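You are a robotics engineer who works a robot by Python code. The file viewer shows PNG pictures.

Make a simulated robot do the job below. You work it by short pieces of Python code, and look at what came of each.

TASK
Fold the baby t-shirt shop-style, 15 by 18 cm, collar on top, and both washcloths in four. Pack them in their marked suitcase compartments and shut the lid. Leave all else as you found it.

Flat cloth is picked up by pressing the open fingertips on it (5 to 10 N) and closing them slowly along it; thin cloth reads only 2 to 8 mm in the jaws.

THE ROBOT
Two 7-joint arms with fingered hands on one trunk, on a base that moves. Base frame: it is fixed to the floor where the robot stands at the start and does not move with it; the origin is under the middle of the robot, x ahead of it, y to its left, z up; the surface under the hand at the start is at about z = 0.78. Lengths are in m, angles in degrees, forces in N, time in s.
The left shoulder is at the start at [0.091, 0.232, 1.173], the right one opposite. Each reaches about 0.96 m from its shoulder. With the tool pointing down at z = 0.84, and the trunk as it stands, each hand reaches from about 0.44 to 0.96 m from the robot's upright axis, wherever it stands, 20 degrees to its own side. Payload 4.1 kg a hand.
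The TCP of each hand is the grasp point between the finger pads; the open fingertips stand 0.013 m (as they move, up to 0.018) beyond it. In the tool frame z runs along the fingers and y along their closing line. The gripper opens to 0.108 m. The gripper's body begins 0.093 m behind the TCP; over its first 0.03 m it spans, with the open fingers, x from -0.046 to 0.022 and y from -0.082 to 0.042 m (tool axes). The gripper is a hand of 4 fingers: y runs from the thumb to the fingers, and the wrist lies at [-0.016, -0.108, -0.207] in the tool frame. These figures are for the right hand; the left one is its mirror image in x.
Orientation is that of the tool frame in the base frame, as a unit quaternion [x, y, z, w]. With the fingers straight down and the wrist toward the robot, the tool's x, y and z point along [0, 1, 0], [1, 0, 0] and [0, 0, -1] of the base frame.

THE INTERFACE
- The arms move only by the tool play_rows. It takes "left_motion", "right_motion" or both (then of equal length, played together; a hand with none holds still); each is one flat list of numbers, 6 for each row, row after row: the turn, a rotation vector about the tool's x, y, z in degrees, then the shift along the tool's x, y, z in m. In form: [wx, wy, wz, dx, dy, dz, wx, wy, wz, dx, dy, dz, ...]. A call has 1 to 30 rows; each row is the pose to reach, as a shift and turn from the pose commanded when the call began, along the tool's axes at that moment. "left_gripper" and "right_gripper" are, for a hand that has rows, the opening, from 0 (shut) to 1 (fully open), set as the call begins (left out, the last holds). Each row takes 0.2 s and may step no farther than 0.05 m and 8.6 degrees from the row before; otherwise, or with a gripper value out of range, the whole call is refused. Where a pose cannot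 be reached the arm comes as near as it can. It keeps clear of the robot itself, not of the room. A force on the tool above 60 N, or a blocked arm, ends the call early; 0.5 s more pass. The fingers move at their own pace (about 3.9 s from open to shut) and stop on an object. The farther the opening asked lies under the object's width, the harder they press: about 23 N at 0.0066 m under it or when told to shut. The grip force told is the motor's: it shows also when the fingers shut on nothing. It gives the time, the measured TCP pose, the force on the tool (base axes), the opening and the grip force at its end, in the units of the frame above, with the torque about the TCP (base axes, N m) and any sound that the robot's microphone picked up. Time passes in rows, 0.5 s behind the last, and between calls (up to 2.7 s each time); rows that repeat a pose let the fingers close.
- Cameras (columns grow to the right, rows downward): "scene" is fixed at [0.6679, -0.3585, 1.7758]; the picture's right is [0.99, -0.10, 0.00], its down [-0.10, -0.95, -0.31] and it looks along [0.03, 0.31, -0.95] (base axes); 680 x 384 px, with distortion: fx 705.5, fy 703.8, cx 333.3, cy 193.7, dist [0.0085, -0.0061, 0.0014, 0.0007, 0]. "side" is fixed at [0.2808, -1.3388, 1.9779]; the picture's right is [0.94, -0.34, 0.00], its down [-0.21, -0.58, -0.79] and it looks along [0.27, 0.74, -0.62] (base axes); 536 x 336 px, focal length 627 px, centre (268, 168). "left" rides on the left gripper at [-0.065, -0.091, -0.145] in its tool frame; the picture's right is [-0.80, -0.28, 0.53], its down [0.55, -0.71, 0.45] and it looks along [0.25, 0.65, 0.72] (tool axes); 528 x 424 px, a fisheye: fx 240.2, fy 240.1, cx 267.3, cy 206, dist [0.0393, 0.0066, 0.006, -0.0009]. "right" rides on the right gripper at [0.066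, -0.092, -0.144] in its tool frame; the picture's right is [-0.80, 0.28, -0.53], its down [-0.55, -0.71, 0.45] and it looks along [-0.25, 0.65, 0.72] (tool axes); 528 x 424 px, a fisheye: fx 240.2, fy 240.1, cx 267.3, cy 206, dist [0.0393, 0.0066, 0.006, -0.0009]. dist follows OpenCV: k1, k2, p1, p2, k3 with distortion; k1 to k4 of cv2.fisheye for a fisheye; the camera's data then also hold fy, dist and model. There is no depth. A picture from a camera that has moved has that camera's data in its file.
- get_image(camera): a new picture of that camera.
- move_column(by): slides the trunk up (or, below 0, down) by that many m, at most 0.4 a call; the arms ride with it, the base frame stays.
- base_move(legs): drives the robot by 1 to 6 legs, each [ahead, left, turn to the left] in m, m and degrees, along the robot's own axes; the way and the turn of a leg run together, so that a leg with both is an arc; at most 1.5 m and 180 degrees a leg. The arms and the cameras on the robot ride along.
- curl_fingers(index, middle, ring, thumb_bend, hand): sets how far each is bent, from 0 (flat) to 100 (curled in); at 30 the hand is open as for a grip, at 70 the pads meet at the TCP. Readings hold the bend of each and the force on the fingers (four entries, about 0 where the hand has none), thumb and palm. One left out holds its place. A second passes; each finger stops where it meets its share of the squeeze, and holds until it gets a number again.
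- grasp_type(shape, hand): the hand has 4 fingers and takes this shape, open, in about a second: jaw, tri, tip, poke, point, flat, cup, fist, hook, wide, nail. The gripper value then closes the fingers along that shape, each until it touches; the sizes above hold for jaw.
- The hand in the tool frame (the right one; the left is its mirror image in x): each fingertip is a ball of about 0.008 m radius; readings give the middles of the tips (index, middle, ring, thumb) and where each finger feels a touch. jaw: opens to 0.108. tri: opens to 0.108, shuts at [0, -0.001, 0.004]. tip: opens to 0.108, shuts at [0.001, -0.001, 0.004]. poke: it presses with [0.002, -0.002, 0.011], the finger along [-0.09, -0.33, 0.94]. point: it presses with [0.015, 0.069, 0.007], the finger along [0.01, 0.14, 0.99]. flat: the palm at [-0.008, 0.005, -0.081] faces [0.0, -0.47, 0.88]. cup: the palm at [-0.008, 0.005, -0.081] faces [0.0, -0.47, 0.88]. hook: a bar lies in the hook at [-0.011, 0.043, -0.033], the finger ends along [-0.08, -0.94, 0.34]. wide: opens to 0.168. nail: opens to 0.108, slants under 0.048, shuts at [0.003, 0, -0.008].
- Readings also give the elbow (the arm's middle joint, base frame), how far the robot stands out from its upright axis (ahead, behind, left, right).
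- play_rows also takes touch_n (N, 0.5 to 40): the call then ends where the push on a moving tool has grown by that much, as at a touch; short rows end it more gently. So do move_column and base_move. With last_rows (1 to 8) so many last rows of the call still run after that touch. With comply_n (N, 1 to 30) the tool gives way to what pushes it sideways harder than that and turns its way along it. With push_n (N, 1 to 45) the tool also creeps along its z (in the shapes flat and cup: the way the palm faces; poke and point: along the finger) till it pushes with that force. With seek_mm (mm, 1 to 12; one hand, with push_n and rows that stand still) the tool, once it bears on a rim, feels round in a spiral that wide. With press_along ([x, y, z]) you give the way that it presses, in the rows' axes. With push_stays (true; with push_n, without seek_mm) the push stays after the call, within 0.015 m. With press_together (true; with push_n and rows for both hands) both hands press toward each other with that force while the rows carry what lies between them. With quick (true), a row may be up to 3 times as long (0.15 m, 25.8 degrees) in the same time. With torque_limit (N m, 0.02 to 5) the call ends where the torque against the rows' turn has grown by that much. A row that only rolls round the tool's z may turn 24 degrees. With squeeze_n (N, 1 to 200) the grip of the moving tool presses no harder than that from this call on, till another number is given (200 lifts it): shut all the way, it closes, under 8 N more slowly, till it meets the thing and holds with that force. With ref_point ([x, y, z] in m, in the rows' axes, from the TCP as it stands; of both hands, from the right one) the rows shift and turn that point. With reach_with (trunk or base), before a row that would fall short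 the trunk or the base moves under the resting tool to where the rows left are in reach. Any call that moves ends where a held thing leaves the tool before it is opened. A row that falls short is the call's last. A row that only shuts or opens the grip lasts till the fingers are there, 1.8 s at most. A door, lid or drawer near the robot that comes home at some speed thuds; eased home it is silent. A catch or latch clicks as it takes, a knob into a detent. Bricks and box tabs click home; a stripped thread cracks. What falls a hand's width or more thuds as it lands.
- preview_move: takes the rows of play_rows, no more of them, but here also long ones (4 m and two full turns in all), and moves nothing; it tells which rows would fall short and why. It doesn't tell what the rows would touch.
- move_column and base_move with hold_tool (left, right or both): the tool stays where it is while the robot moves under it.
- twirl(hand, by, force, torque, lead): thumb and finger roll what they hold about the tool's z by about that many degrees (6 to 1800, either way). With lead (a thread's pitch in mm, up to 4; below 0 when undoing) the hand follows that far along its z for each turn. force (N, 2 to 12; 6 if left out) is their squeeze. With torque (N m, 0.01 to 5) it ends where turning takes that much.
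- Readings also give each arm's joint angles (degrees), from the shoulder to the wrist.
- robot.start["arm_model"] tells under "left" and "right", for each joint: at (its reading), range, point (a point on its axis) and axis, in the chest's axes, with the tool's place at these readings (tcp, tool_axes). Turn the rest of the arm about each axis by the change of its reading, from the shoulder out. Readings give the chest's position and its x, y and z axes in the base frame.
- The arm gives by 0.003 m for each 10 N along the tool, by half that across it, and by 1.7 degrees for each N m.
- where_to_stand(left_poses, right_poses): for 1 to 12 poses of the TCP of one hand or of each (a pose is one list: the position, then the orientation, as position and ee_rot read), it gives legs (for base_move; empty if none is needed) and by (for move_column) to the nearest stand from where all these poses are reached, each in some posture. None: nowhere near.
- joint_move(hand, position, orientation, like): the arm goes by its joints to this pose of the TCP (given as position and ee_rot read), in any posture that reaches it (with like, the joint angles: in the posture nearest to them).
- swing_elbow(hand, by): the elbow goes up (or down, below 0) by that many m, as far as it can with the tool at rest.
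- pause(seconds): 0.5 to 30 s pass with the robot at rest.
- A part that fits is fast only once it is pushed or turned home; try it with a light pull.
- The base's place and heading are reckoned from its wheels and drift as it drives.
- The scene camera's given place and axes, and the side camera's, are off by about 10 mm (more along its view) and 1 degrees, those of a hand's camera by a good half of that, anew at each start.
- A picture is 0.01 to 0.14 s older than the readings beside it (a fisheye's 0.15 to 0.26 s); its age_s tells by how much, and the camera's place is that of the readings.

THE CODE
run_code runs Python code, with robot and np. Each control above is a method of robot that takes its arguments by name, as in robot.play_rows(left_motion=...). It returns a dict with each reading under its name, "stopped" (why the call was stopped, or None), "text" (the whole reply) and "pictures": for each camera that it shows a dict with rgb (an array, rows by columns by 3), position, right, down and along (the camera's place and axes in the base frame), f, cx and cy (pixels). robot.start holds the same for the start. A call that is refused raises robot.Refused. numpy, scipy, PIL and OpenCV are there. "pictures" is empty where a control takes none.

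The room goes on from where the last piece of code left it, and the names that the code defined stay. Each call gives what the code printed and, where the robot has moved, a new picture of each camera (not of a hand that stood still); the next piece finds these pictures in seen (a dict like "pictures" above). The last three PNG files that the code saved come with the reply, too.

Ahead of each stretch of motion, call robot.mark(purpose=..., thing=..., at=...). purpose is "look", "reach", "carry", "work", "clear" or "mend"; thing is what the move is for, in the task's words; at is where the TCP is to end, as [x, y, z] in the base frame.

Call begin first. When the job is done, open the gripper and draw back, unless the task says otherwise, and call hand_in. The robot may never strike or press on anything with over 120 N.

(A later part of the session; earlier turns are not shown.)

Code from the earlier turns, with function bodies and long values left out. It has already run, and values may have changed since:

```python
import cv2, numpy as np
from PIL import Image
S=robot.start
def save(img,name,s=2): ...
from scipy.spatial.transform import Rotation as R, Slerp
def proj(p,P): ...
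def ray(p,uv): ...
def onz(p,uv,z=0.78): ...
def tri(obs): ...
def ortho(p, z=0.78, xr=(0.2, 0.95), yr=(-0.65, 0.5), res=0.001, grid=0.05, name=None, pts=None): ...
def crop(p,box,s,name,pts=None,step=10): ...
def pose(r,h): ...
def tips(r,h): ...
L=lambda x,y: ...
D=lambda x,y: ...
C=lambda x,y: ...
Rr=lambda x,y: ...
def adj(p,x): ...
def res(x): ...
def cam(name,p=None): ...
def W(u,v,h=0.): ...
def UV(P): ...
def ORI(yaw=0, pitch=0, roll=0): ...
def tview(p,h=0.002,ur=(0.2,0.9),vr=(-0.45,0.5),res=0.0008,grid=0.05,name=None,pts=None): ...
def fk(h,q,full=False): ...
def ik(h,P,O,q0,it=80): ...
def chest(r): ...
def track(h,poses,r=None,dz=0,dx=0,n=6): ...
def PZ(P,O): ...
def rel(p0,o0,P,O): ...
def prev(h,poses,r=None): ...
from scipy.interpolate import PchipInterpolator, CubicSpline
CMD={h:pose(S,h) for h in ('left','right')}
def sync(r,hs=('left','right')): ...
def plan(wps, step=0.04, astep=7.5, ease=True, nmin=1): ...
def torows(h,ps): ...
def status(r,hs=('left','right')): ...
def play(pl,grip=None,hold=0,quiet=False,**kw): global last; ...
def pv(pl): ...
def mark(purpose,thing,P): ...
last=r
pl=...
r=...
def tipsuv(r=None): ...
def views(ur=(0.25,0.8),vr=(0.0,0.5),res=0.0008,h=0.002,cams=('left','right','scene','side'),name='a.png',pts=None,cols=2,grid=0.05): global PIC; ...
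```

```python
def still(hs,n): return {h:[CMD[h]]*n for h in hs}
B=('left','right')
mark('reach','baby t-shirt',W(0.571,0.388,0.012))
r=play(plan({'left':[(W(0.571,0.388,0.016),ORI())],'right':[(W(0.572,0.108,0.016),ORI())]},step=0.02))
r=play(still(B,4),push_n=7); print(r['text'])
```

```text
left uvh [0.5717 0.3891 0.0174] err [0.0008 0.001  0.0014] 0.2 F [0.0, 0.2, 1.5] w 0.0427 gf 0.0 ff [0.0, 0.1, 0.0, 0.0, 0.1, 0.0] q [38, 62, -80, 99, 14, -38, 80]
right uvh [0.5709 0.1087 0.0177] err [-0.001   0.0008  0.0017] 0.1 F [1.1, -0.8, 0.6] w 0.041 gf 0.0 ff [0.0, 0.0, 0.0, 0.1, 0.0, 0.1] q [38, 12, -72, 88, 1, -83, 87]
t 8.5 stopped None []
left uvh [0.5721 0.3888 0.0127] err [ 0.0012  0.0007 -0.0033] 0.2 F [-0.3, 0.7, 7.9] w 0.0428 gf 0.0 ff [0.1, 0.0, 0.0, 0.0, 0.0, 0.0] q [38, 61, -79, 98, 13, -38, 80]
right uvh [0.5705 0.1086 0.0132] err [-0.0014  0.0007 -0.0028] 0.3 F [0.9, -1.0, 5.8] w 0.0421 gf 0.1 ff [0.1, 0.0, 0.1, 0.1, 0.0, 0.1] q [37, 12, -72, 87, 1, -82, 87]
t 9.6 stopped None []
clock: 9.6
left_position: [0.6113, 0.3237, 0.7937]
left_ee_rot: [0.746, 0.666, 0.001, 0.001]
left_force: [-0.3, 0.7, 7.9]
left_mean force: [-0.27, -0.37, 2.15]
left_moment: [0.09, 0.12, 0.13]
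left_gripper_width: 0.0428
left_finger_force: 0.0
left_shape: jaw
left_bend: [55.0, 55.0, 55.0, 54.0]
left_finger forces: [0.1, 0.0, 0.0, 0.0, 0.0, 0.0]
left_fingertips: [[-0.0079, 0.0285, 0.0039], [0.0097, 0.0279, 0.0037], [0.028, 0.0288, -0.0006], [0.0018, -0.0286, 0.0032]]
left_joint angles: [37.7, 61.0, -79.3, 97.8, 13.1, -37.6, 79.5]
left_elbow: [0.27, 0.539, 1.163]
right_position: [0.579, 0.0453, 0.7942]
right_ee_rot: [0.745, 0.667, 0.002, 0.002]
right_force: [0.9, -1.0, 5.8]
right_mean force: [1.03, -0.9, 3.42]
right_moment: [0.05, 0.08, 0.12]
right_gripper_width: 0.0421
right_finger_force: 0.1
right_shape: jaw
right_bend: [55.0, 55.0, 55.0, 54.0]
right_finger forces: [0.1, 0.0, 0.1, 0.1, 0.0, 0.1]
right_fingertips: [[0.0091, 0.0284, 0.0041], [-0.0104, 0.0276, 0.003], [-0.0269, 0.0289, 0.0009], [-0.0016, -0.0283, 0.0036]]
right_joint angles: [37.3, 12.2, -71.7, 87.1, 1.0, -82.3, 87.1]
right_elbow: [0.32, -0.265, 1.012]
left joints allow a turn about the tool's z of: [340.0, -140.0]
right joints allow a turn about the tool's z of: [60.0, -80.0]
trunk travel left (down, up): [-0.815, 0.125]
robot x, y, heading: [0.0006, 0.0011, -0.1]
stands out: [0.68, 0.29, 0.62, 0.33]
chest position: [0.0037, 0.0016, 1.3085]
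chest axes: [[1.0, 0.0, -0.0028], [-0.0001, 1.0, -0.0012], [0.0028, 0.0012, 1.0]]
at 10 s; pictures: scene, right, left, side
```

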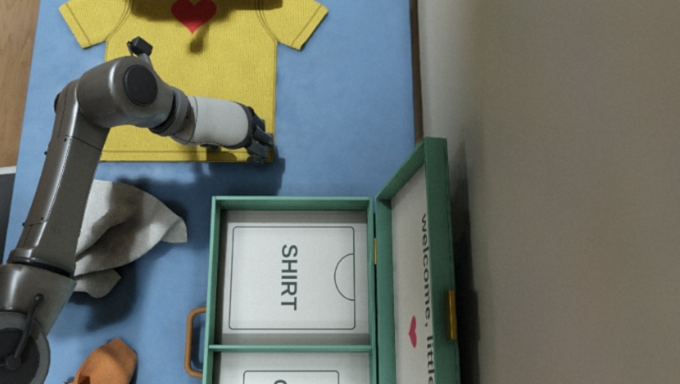

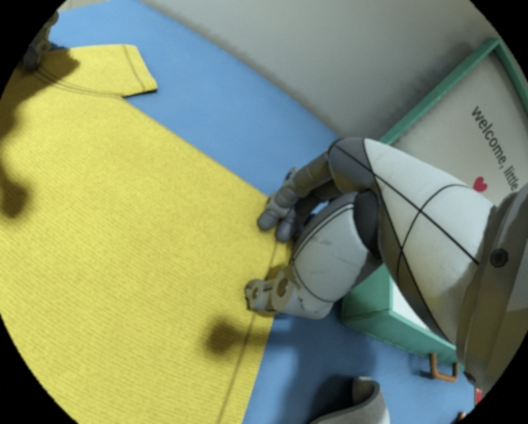

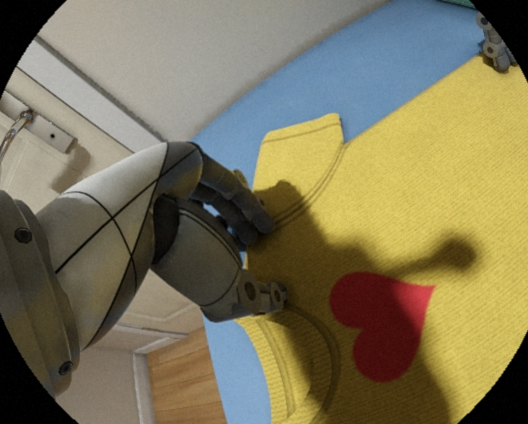

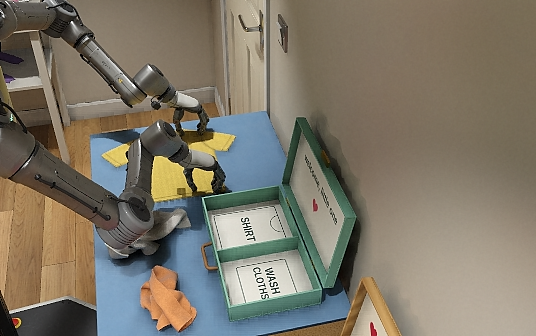

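```python
mark('work','baby t-shirt',W(0.571,0.388,0.012))
r=play(still(B,9),grip={'left':0,'right':0},push_n=7); print(r['left_fingertips'],r['right_fingertips'])
def zoom(name='a.png',cams=('left','right'),s=3):
    ims=[]
    for c in cams:
        im=cam(c)['rgb']; im=im[130:400,130:400]; ims.append(cv2.resize(im,None,fx=s,fy=s,interpolation=cv2.INTER_CUBIC))
    Image.fromarray(np.hstack(ims)).save(name)
zoom()
```

```text
left uvh [0.5723 0.389  0.0135] err [ 0.0014  0.0009 -0.0025] 0.2 F [-2.3, 0.9, 8.6] w 0.0 gf 22.9 ff [0.0, 0.0, 0.1, 0.0, 0.0, 0.1] q [38, 61, -79, 98, 14, -38, 79]
right uvh [0.5705 0.109  0.0144] err [-0.0014  0.0011 -0.0016] 0.2 F [1.1, 1.5, 5.7] w 0.0 gf 22.6 ff [0.0, 0.0, 0.0, 0.0, 0.0, 0.1] q [37, 12, -72, 87, 1, -82, 87]
t 14.3 stopped None []
[[-0.0081, 0.0043, 0.0035], [0.0072, 0.0033, 0.0055], [0.0272, 0.002, 0.001], [-0.0003, -0.0108, 0.0037]] [[0.0089, 0.0022, 0.0042], [-0.0087, 0.0013, 0.0054], [-0.0272, 0.0006, 0.0014], [0.0013, -0.0096, 0.0038]]
at 14 s; pictures: scene, right, left, side, a.png
```

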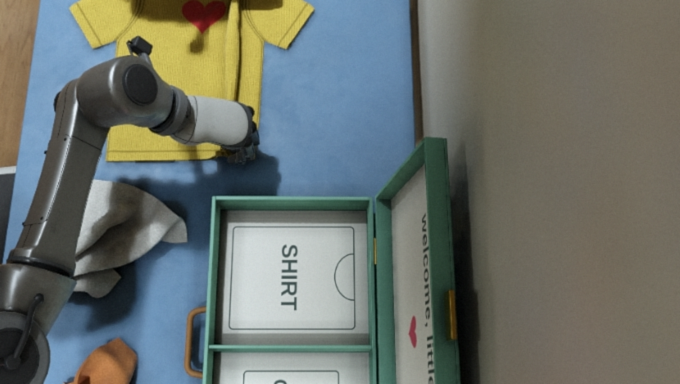

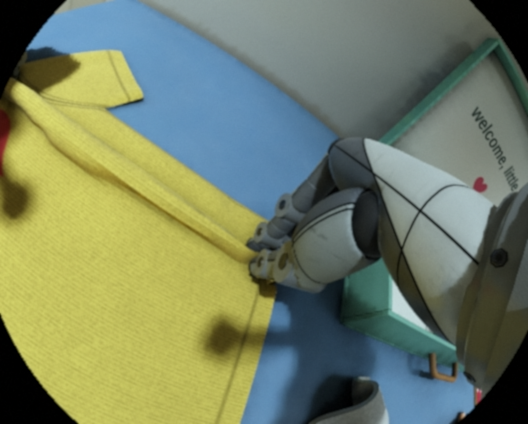

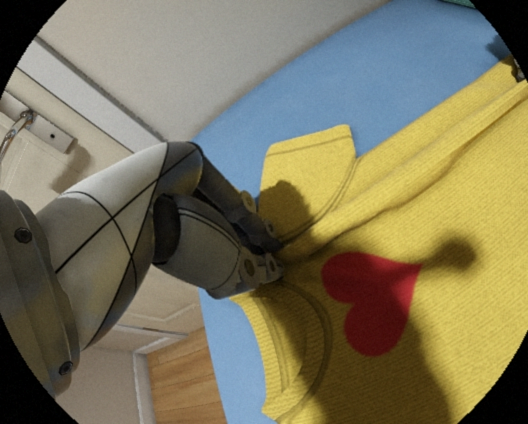

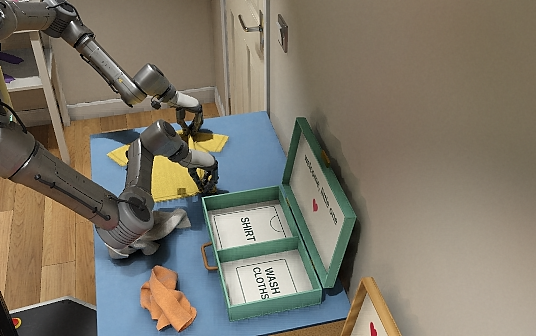

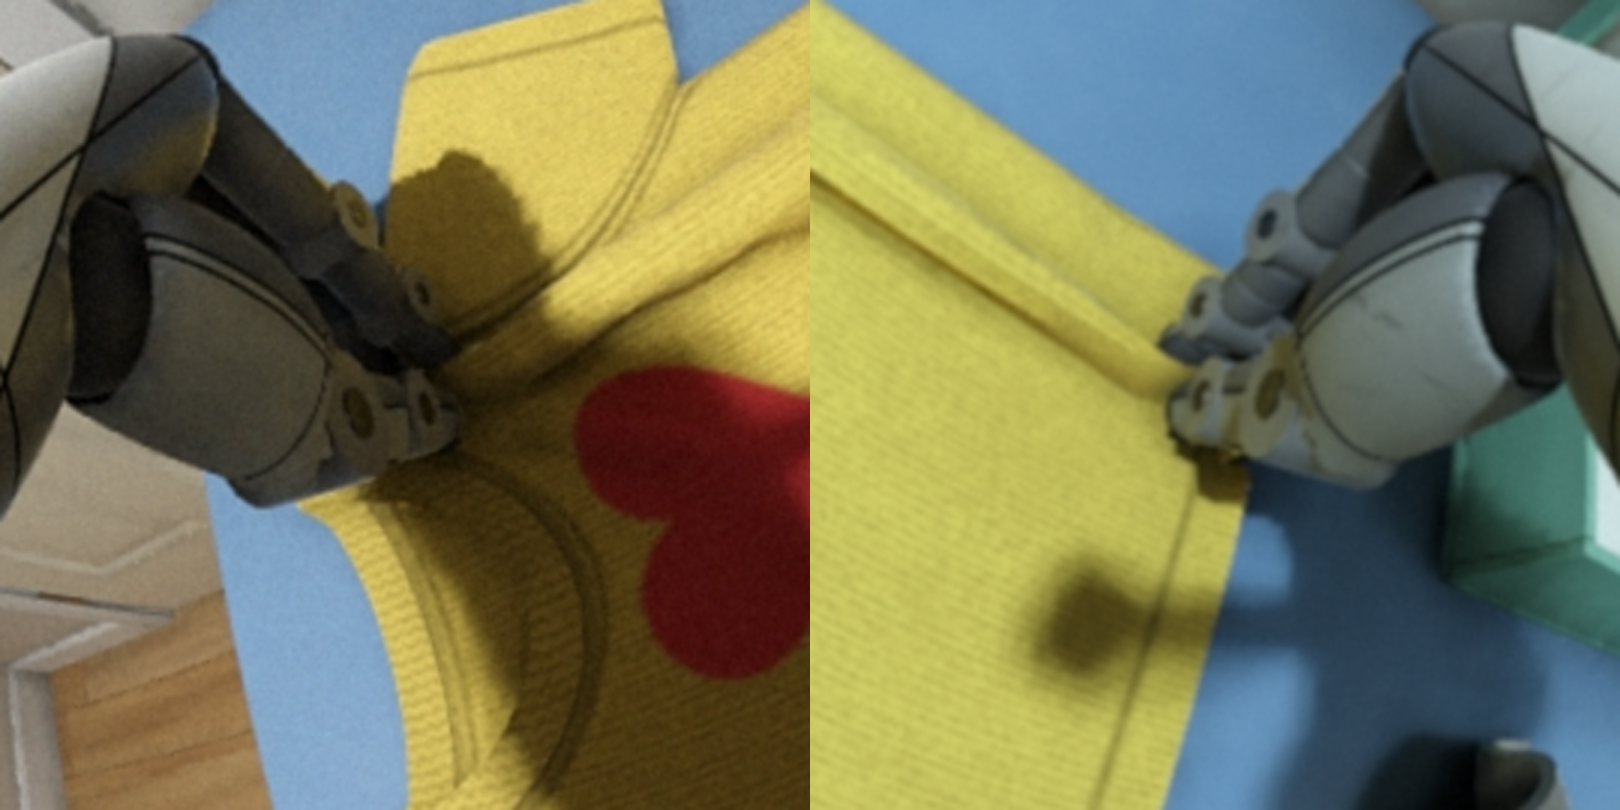

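```python
def resync(r=None,hs=B):
    r=r or last
    for h in hs:
        p,o=pose(r,h); F=np.array(r[h+'_force']); CMD[h]=(p-np.array([0,0,0.001+0.0003*max(0,F[2])]),CMD[h][1])
resync()
mark('work','baby t-shirt',W(0.68,0.388,0.33))
r=play(plan({'left':[(W(0.585,0.388,0.09),ORI())],'right':[(W(0.585,0.108,0.09),ORI())]},step=0.025))
pl=plan({'left':[(W(0.69,0.388,0.33),ORI())],'right':[(W(0.69,0.108,0.33),ORI())]},step=0.03); pv(pl)
```

```text
left uvh [0.5842 0.3878 0.0909] err [-0.0008 -0.0001  0.0009] 0.2 F [-0.5, -0.4, 0.8] w 0.0 gf 22.6 ff [0.0, 0.0, 0.0, 0.0, 0.1, 0.1] q [45, 67, -79, 108, 23, -43, 76]
right uvh [0.5851 0.1076 0.0905] err [ 0.0001 -0.0005  0.0005] 0.2 F [2.5, -1.2, -0.5] w 0.0 gf 23.0 ff [0.0, 0.0, 0.0, 0.0, 0.0, 0.0] q [41, 14, -67, 96, 6, -91, 83]
t 15.6 stopped None []
10 rows: every row is in reach
at 16 s; pictures: scene, right, left, side
```

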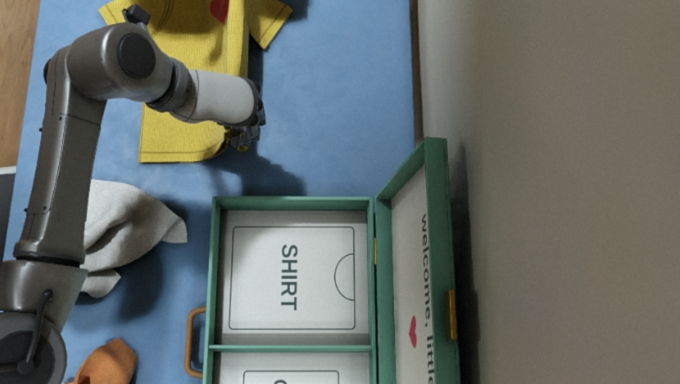

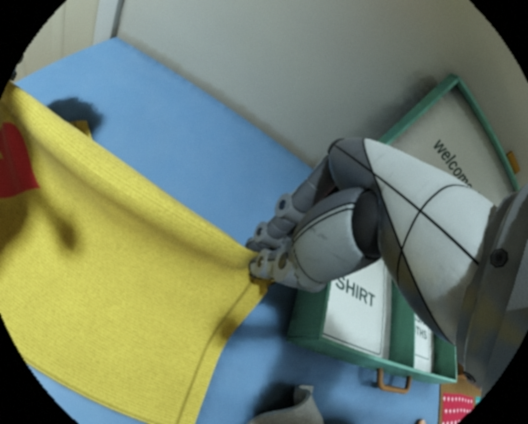

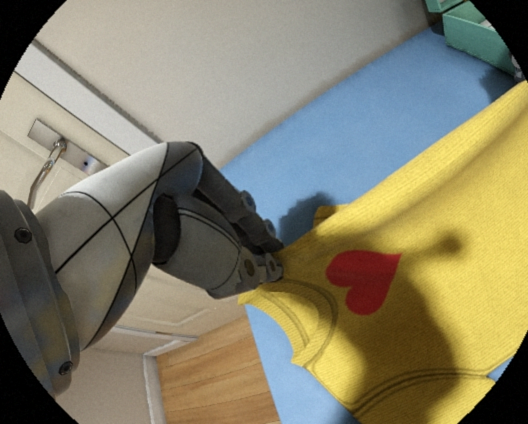

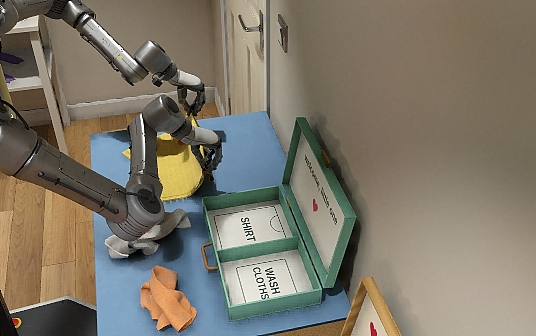

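```python
pl=plan({'left':[(W(0.70,0.389,0.32),ORI())],'right':[(W(0.70,0.107,0.32),ORI())]},step=0.03)
if pv(pl): r=play(pl)
p=cam('side'); crop(p,(80,40,380,260),4,'a.png',proj(p,[W(0.70,0.389,0),W(0.70,0.107,0),W(0.7,0.35,0)]))
```

```text
10 rows: every row is in reach
left uvh [0.6979 0.3898 0.3206] err [-0.002   0.0011  0.0006] 0.2 F [-0.2, -0.3, 0.6] w 0.0 gf 22.8 ff [0.0, 0.0, 0.1, 0.0, 0.0, 0.0] q [74, 70, -78, 103, 61, -53, 55]
right uvh [0.6989 0.1074 0.321 ] err [-0.001   0.0006  0.001 ] 0.3 F [1.1, 0.2, -1.1] w 0.0 gf 23.0 ff [0.0, 0.0, 0.0, 0.0, 0.0, 0.1] q [63, 15, -48, 92, 24, -103, 70]
t 19.1 stopped None []
at 19 s; pictures: scene, right, left, side, a.png
```

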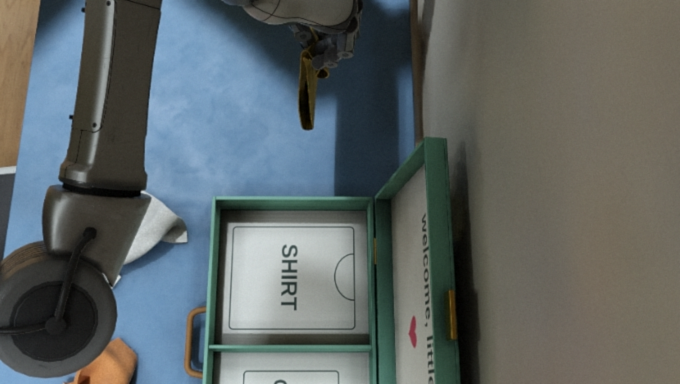

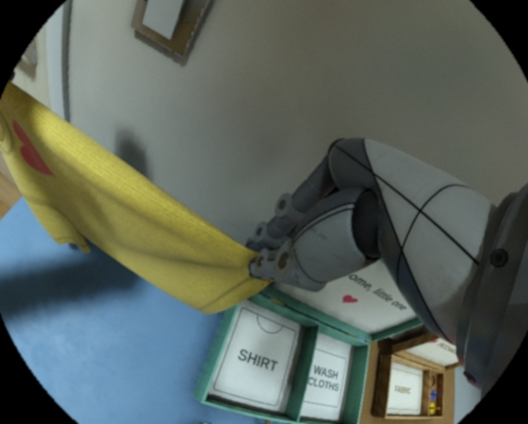

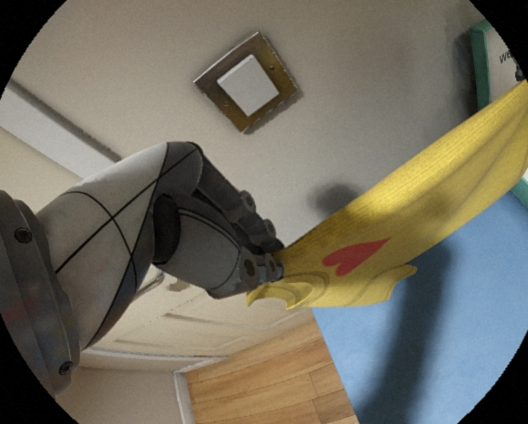

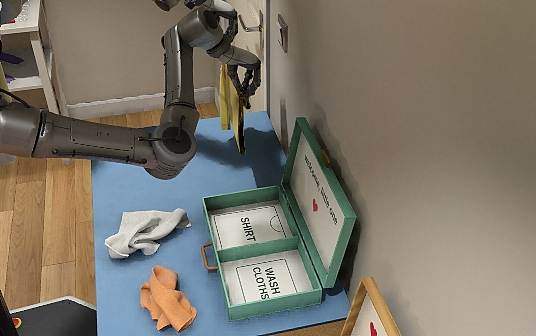

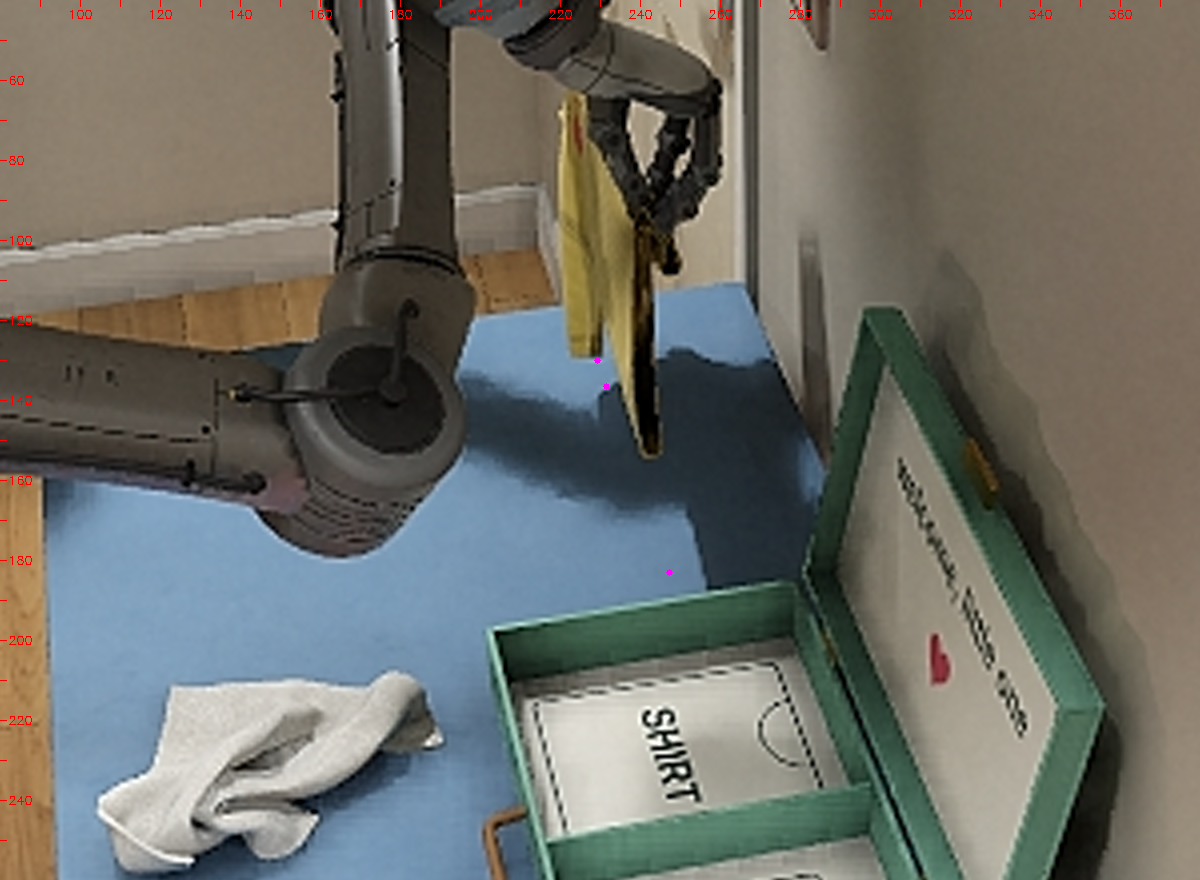

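```python
mark('work','baby t-shirt',W(0.395,0.389,0.027))
path=[(0.675,0.277,0),(0.55,0.165,8),(0.43,0.05,25),(0.395,0.026,30)]
pl=plan({'left':[(W(u,0.389,hh),ORI(0,p)) for u,hh,p in path],'right':[(W(u,0.107,hh),ORI(0,p)) for u,hh,p in path]},step=0.025)
if pv(pl): r=play(pl)
views(pts=tipsuv(),res=0.0007)
```

```text
20 rows: every row is in reach
left uvh [0.3949 0.3899 0.0255] err [-0.      0.0009 -0.0005] 0.3 F [0.1, -1.0, 1.1] w 0.0 gf 23.0 ff [0.0, 0.0, 0.0, 0.1, 0.1, 0.0] q [-4, 67, -58, 105, -71, -41, 131]
right uvh [0.3952 0.1064 0.0257] err [ 0.0001 -0.0006 -0.0003] 0.4 F [2.3, 0.8, 0.2] w 0.0 gf 23.5 ff [0.1, 0.0, 0.1, 0.0, 0.0, 0.0] q [24, 10, -98, 94, -42, -102, 106]
t 25.0 stopped None []
at 25 s; pictures: scene, right, left, side, a.png
```

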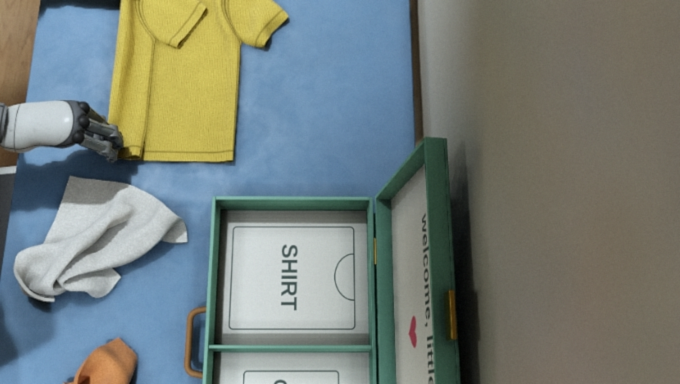

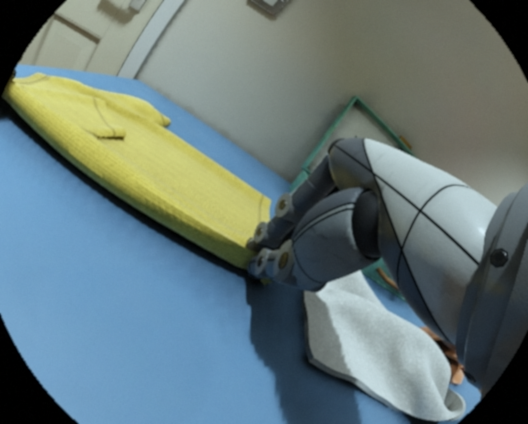

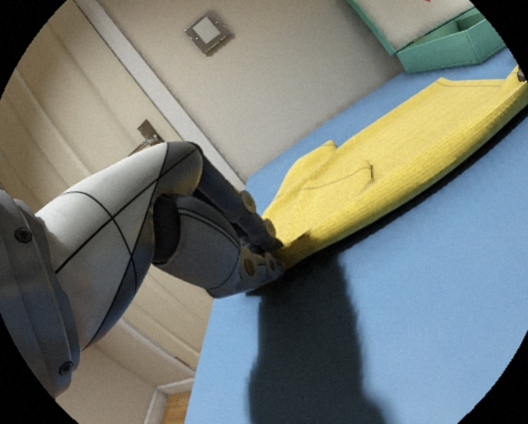

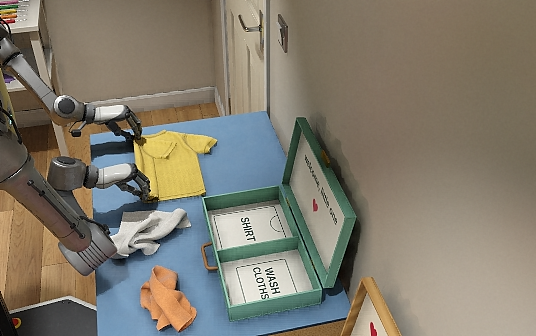

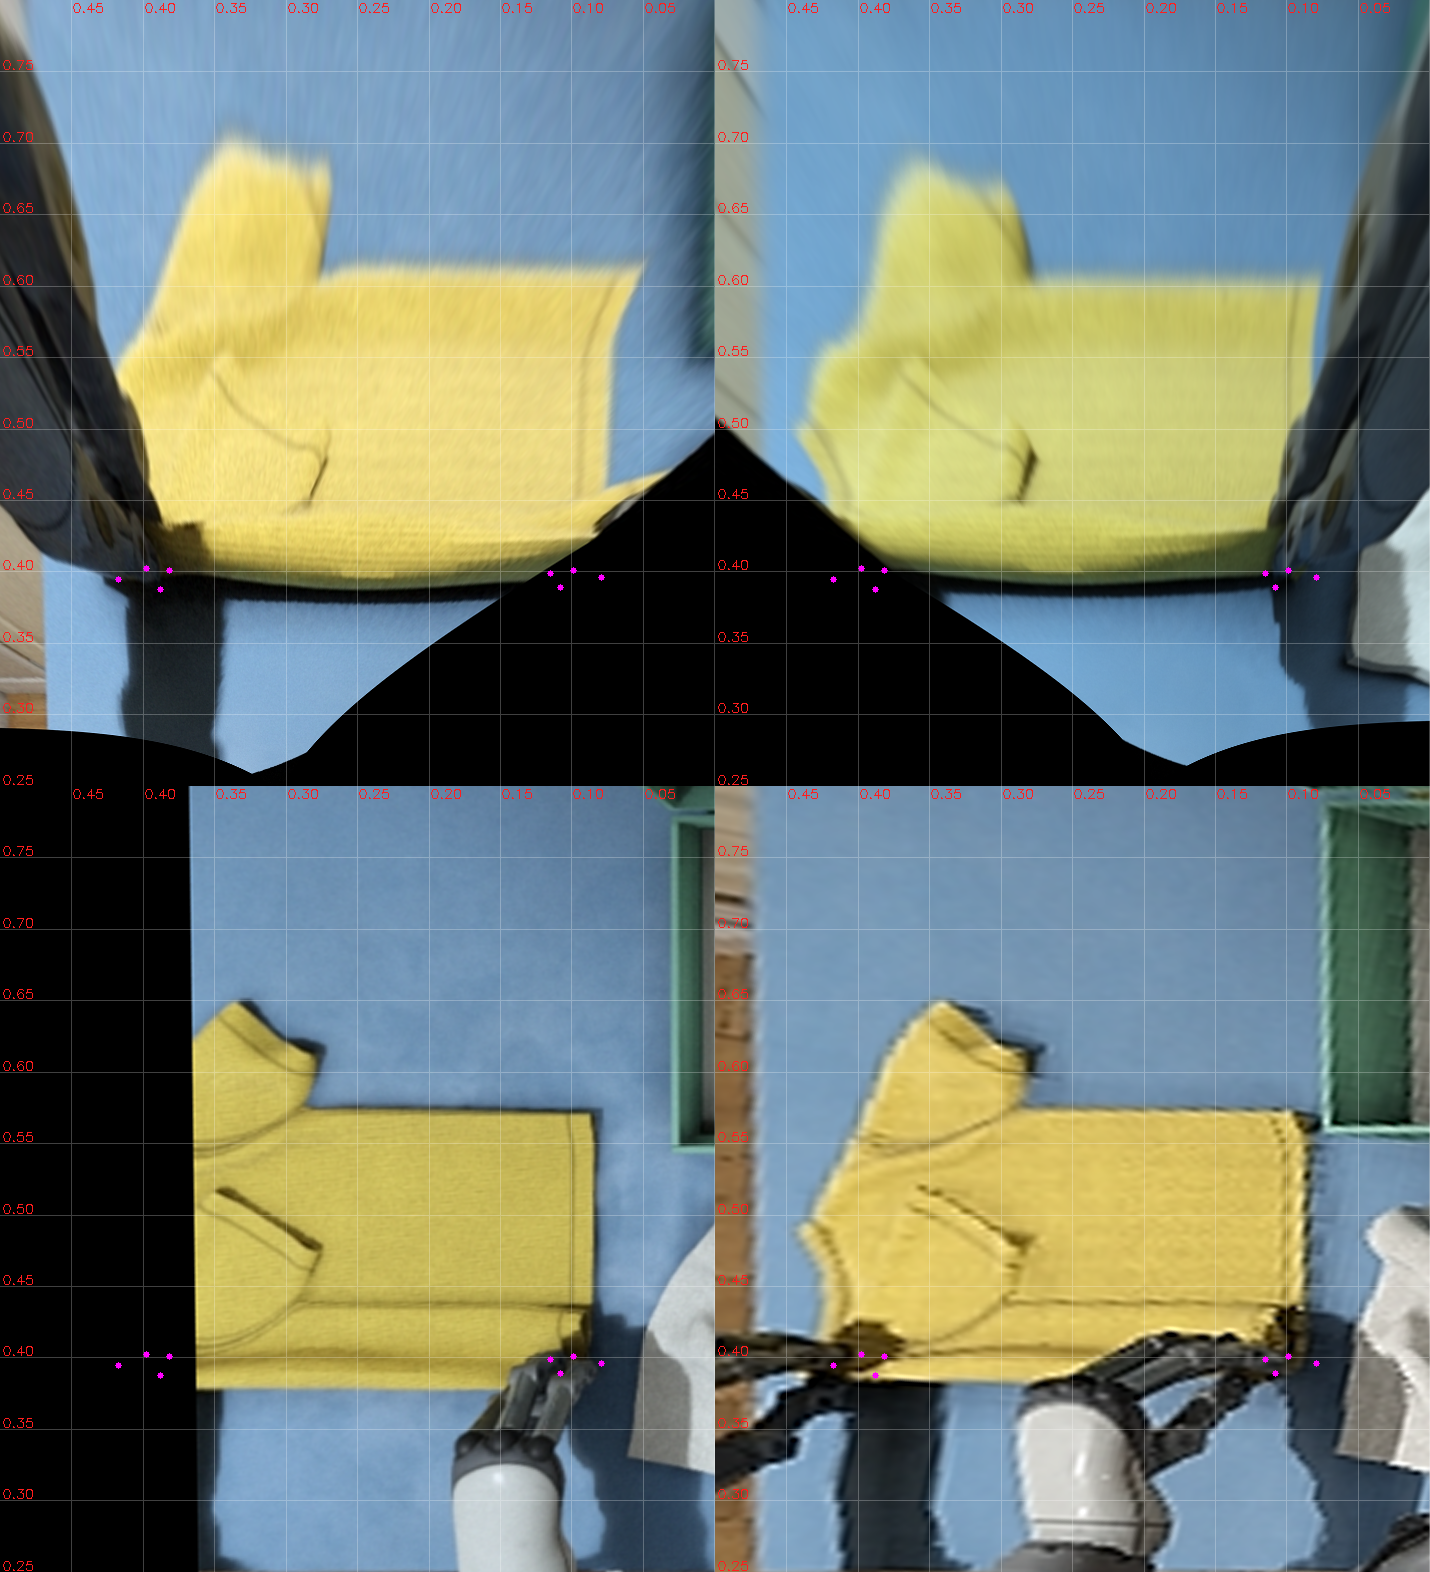

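```python
mark('clear','baby t-shirt',W(0.36,0.389,0.07))
r=play(still(B,3),grip={'left':0.27,'right':0.27},quiet=True)
r=play(plan({'left':[(W(0.368,0.389,0.045),ORI(0,30)),(W(0.365,0.389,0.085),ORI(0,24))],'right':[(W(0.368,0.107,0.045),ORI(0,30)),(W(0.365,0.107,0.085),ORI(0,24))]},step=0.025),quiet=True)
mark('reach','baby t-shirt',W(0.60,0.34,0.09))
pl=plan({'left':[(W(0.47,0.37,0.12),ORI(0,10)),(W(0.60,0.34,0.09),ORI())],'right':[(W(0.45,0.107,0.12),ORI(0,10)),(W(0.55,0.108,0.09),ORI())]})
if pv(pl): r=play(pl,grip={'left':0.38,'right':0.38})
views(pts=tipsuv(),res=0.0007)
```

```text
7 rows: every row is in reach
left uvh [0.5986 0.3393 0.0903] err [-0.0015 -0.0005  0.0003] 0.4 F [-1.1, 0.6, 0.6] w 0.04 gf 0.0 ff [0.0, 0.0, 0.0, 0.0, 0.0, 0.0] q [44, 61, -76, 108, 23, -50, 75]
right uvh [0.5498 0.1084 0.0905] err [-0.0001  0.0004  0.0005] 0.2 F [0.4, -0.7, 0.3] w 0.0407 gf 0.1 ff [0.0, 0.0, 0.1, 0.0, 0.0, 0.0] q [30, 6, -58, 98, -8, -95, 70]
t 30.1 stopped None []
at 30 s; pictures: scene, right, left, side, a.png
```

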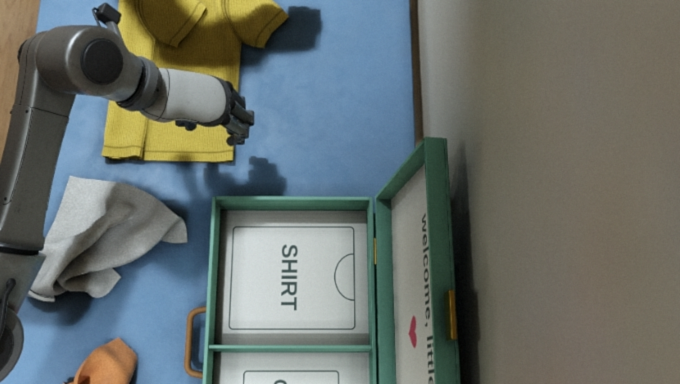

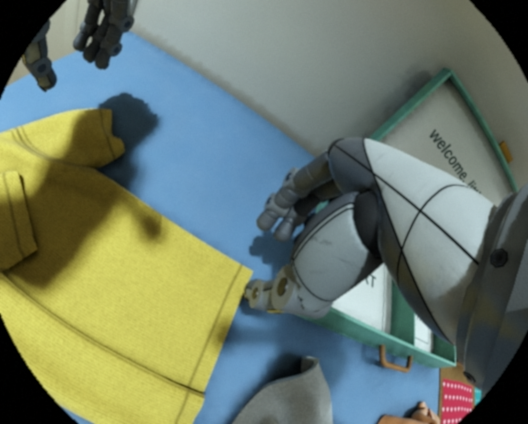

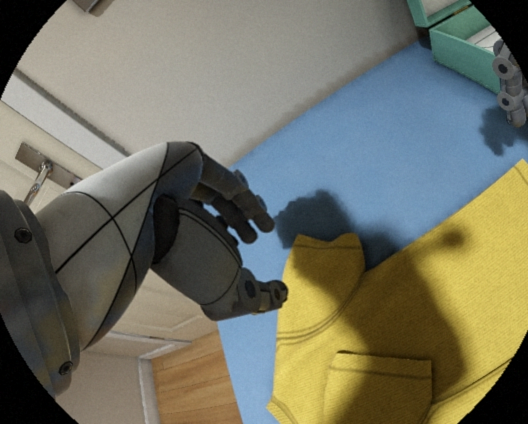

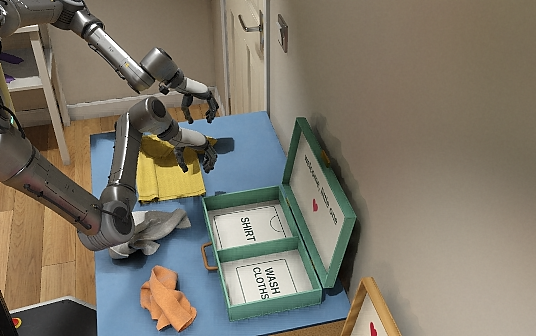

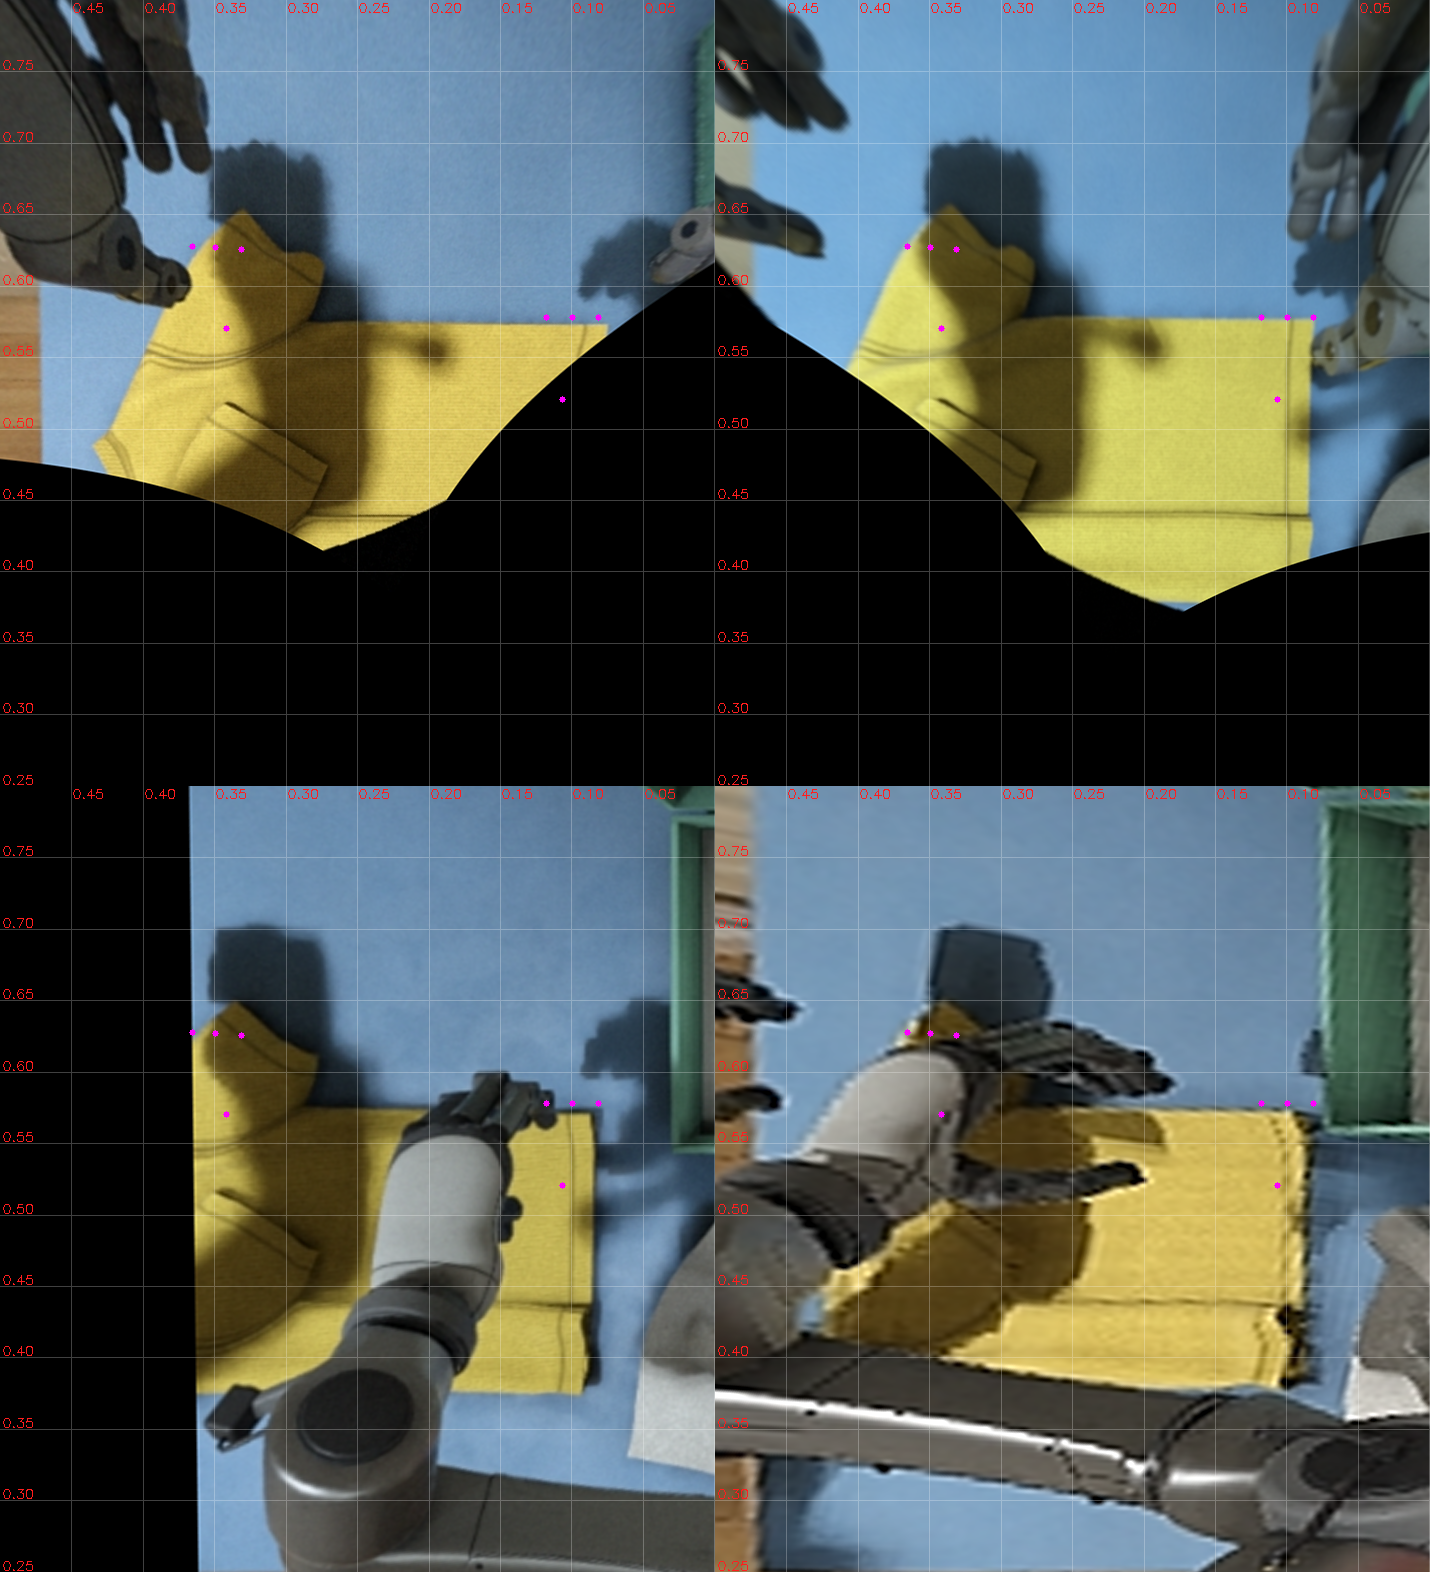

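```python
def pinch(tg,op,hcloth=0.003,keep=1.0,push=7,via=None):
    # tg: {hand:(u,v,O)}; comes down, presses, closes while the TCP shifts so that the thumb stays (keep=1) or the fingers stay (keep=-1)
    hs=list(tg); hc=hcloth if isinstance(hcloth,dict) else {h:hcloth for h in hs}; kp=keep if isinstance(keep,dict) else {h:keep for h in hs}
    w={h:(via[h] if via else [])+[(W(tg[h][0],tg[h][1],0.035+hc[h]),tg[h][2]),(W(tg[h][0],tg[h][1],0.0125+hc[h]),tg[h][2])] for h in hs}
    pl=plan(w,step=0.03)
    if not pv(pl): return None
    r=play(pl,grip={h:op for h in hs},quiet=True)
    if r['stopped']: return r
    r=play(still(hs,3),push_n=push); 
    gap=op*0.108; n=int(np.ceil(gap/0.0277/0.2)); pl={}
    for h in hs:
        sh=-(gap/2-0.002)*kp[h] if kp[h]>0 else -(gap/2+0.004)*kp[h]
        pl[h]=[(CMD[h][0]+CMD[h][1].apply([0,sh*min(1,(i+1)/n),0]),CMD[h][1]) for i in range(n+2)]
    r=play(pl,grip={h:0 for h in hs},push_n=push); resync(r,hs); return r
mark('reach','baby t-shirt',W(0.62,0.342,0.013))
r=pinch({'left':(0.620,0.342,ORI()),'right':(0.5575,0.106,ORI())},0.31)
zoom()
```

```text
3 rows: every row is in reach
left uvh [0.6192 0.3416 0.013 ] err [-0.0009 -0.0003 -0.0025] 0.4 F [-1.0, 0.6, 2.8] w 0.0351 gf 0.0 ff [0.0, 0.1, 0.1, 0.1, 0.0, 0.0] q [41, 53, -77, 93, 18, -42, 75]
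right uvh [0.5575 0.1055 0.013 ] err [-0.0001 -0.0005 -0.0025] 0.3 F [0.5, -1.9, 6.2] w 0.0351 gf 0.1 ff [0.0, 0.0, 0.0, 0.0, 0.1, 0.1] q [27, 6, -60, 87, -10, -82, 74]
t 32.2 stopped None []
left uvh [0.6044 0.3414 0.0135] err [-0.0009 -0.0005 -0.002 ] 0.5 F [0.4, -0.3, 5.3] w 0.0 gf 23.4 ff [0.0, 0.1, 0.0, 0.1, 0.0, 0.1] q [39, 54, -76, 95, 16, -43, 76]
right uvh [0.5431 0.1057 0.0135] err [ 0.0003 -0.0003 -0.002 ] 0.4 F [0.4, -1.0, 7.2] w 0.0 gf 23.0 ff [0.0, 2.9, 0.1, 0.1, 0.0, 0.0] q [25, 6, -60, 88, -11, -84, 74]
t 34.6 stopped None ['right_touch: [-, [-0.0119, 0.0006, 0.0143], -, -]']
at 35 s; pictures: scene, right, left, side, a.png
```

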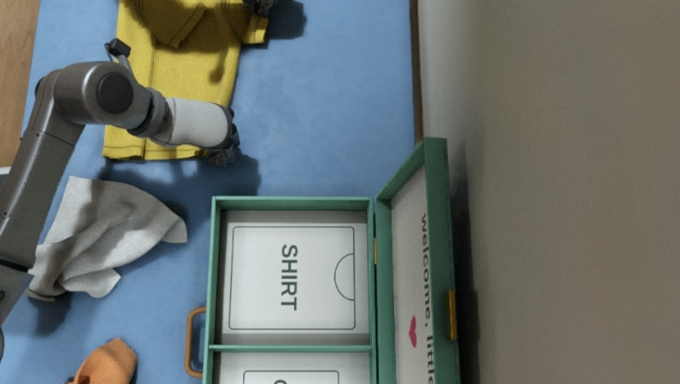

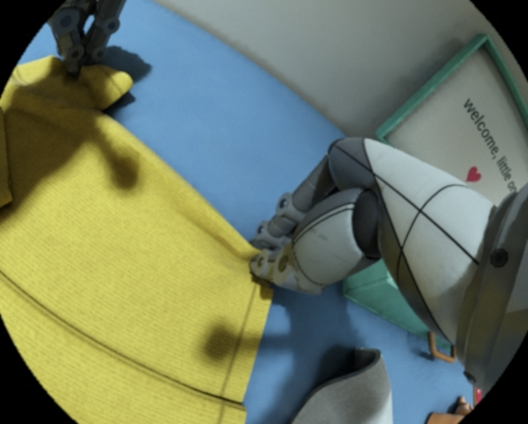

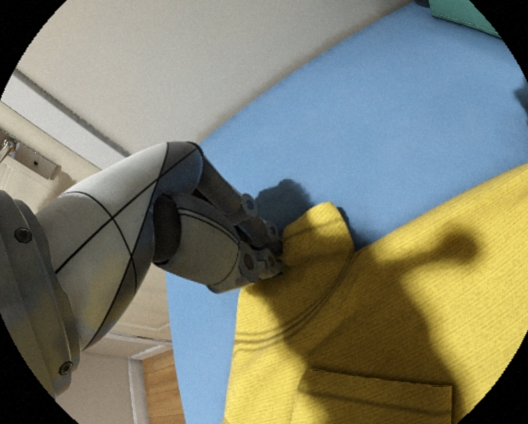

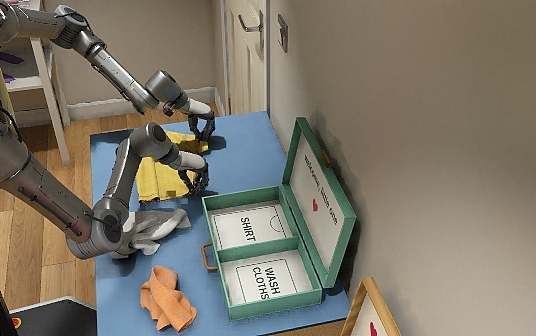

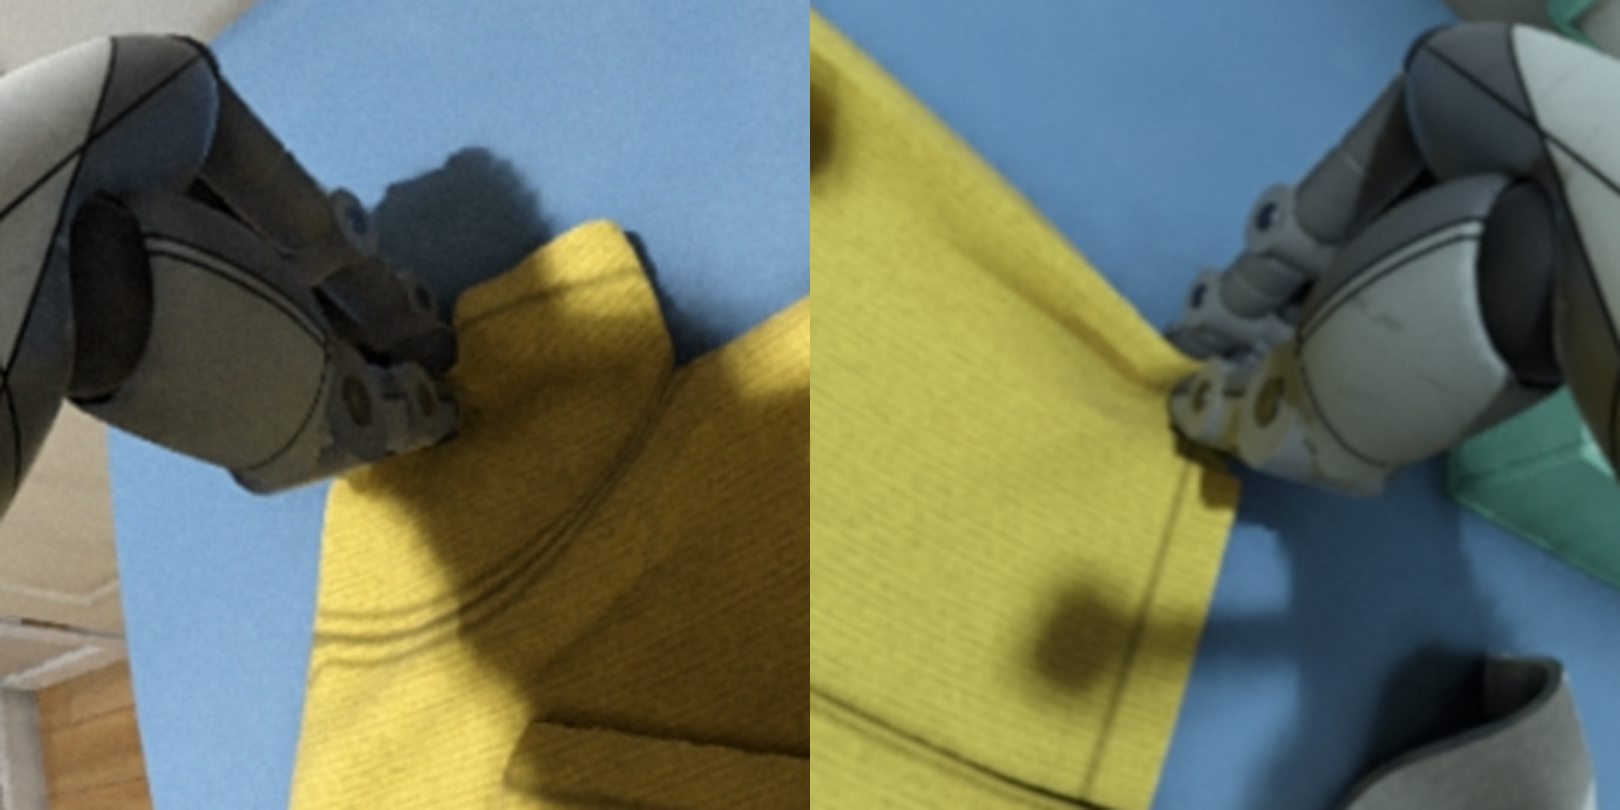

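```python
mark('work','baby t-shirt',W(0.452,0.342,0.03))
Lp=[(0.590,0.05,5),(0.53,0.078,14),(0.478,0.06,24),(0.452,0.030,30)]
Rp=[(0.538,0.026,5),(0.522,0.038,14),(0.506,0.036,24),(0.497,0.027,30)]
pl=plan({'left':[(W(u,0.342,hh),ORI(0,p)) for u,hh,p in Lp],'right':[(W(u,0.106,hh),ORI(0,p)) for u,hh,p in Rp]},step=0.022)
if pv(pl): r=play(pl)
views(ur=(0.3,0.7),pts=tipsuv(),res=0.0006,h=0.008)
```

```text
11 rows: every row is in reach
left uvh [0.452  0.3423 0.029 ] err [ 0.      0.0003 -0.001 ] 0.4 F [0.1, 1.0, 1.5] w 0.0 gf 23.4 ff [0.0, 0.0, 0.0, 0.0, 0.1, 0.0] q [-1, 56, -54, 105, -59, -38, 113]
right uvh [0.4973 0.1054 0.0267] err [ 0.0003 -0.0006 -0.0003] 0.3 F [2.7, 0.2, 0.0] w 0.0 gf 23.3 ff [0.0, 0.0, 0.0, 0.1, 0.1, 0.1] q [18, 9, -76, 87, -48, -82, 95]
t 38.1 stopped None []
at 38 s; pictures: scene, right, left, side, a.png
```

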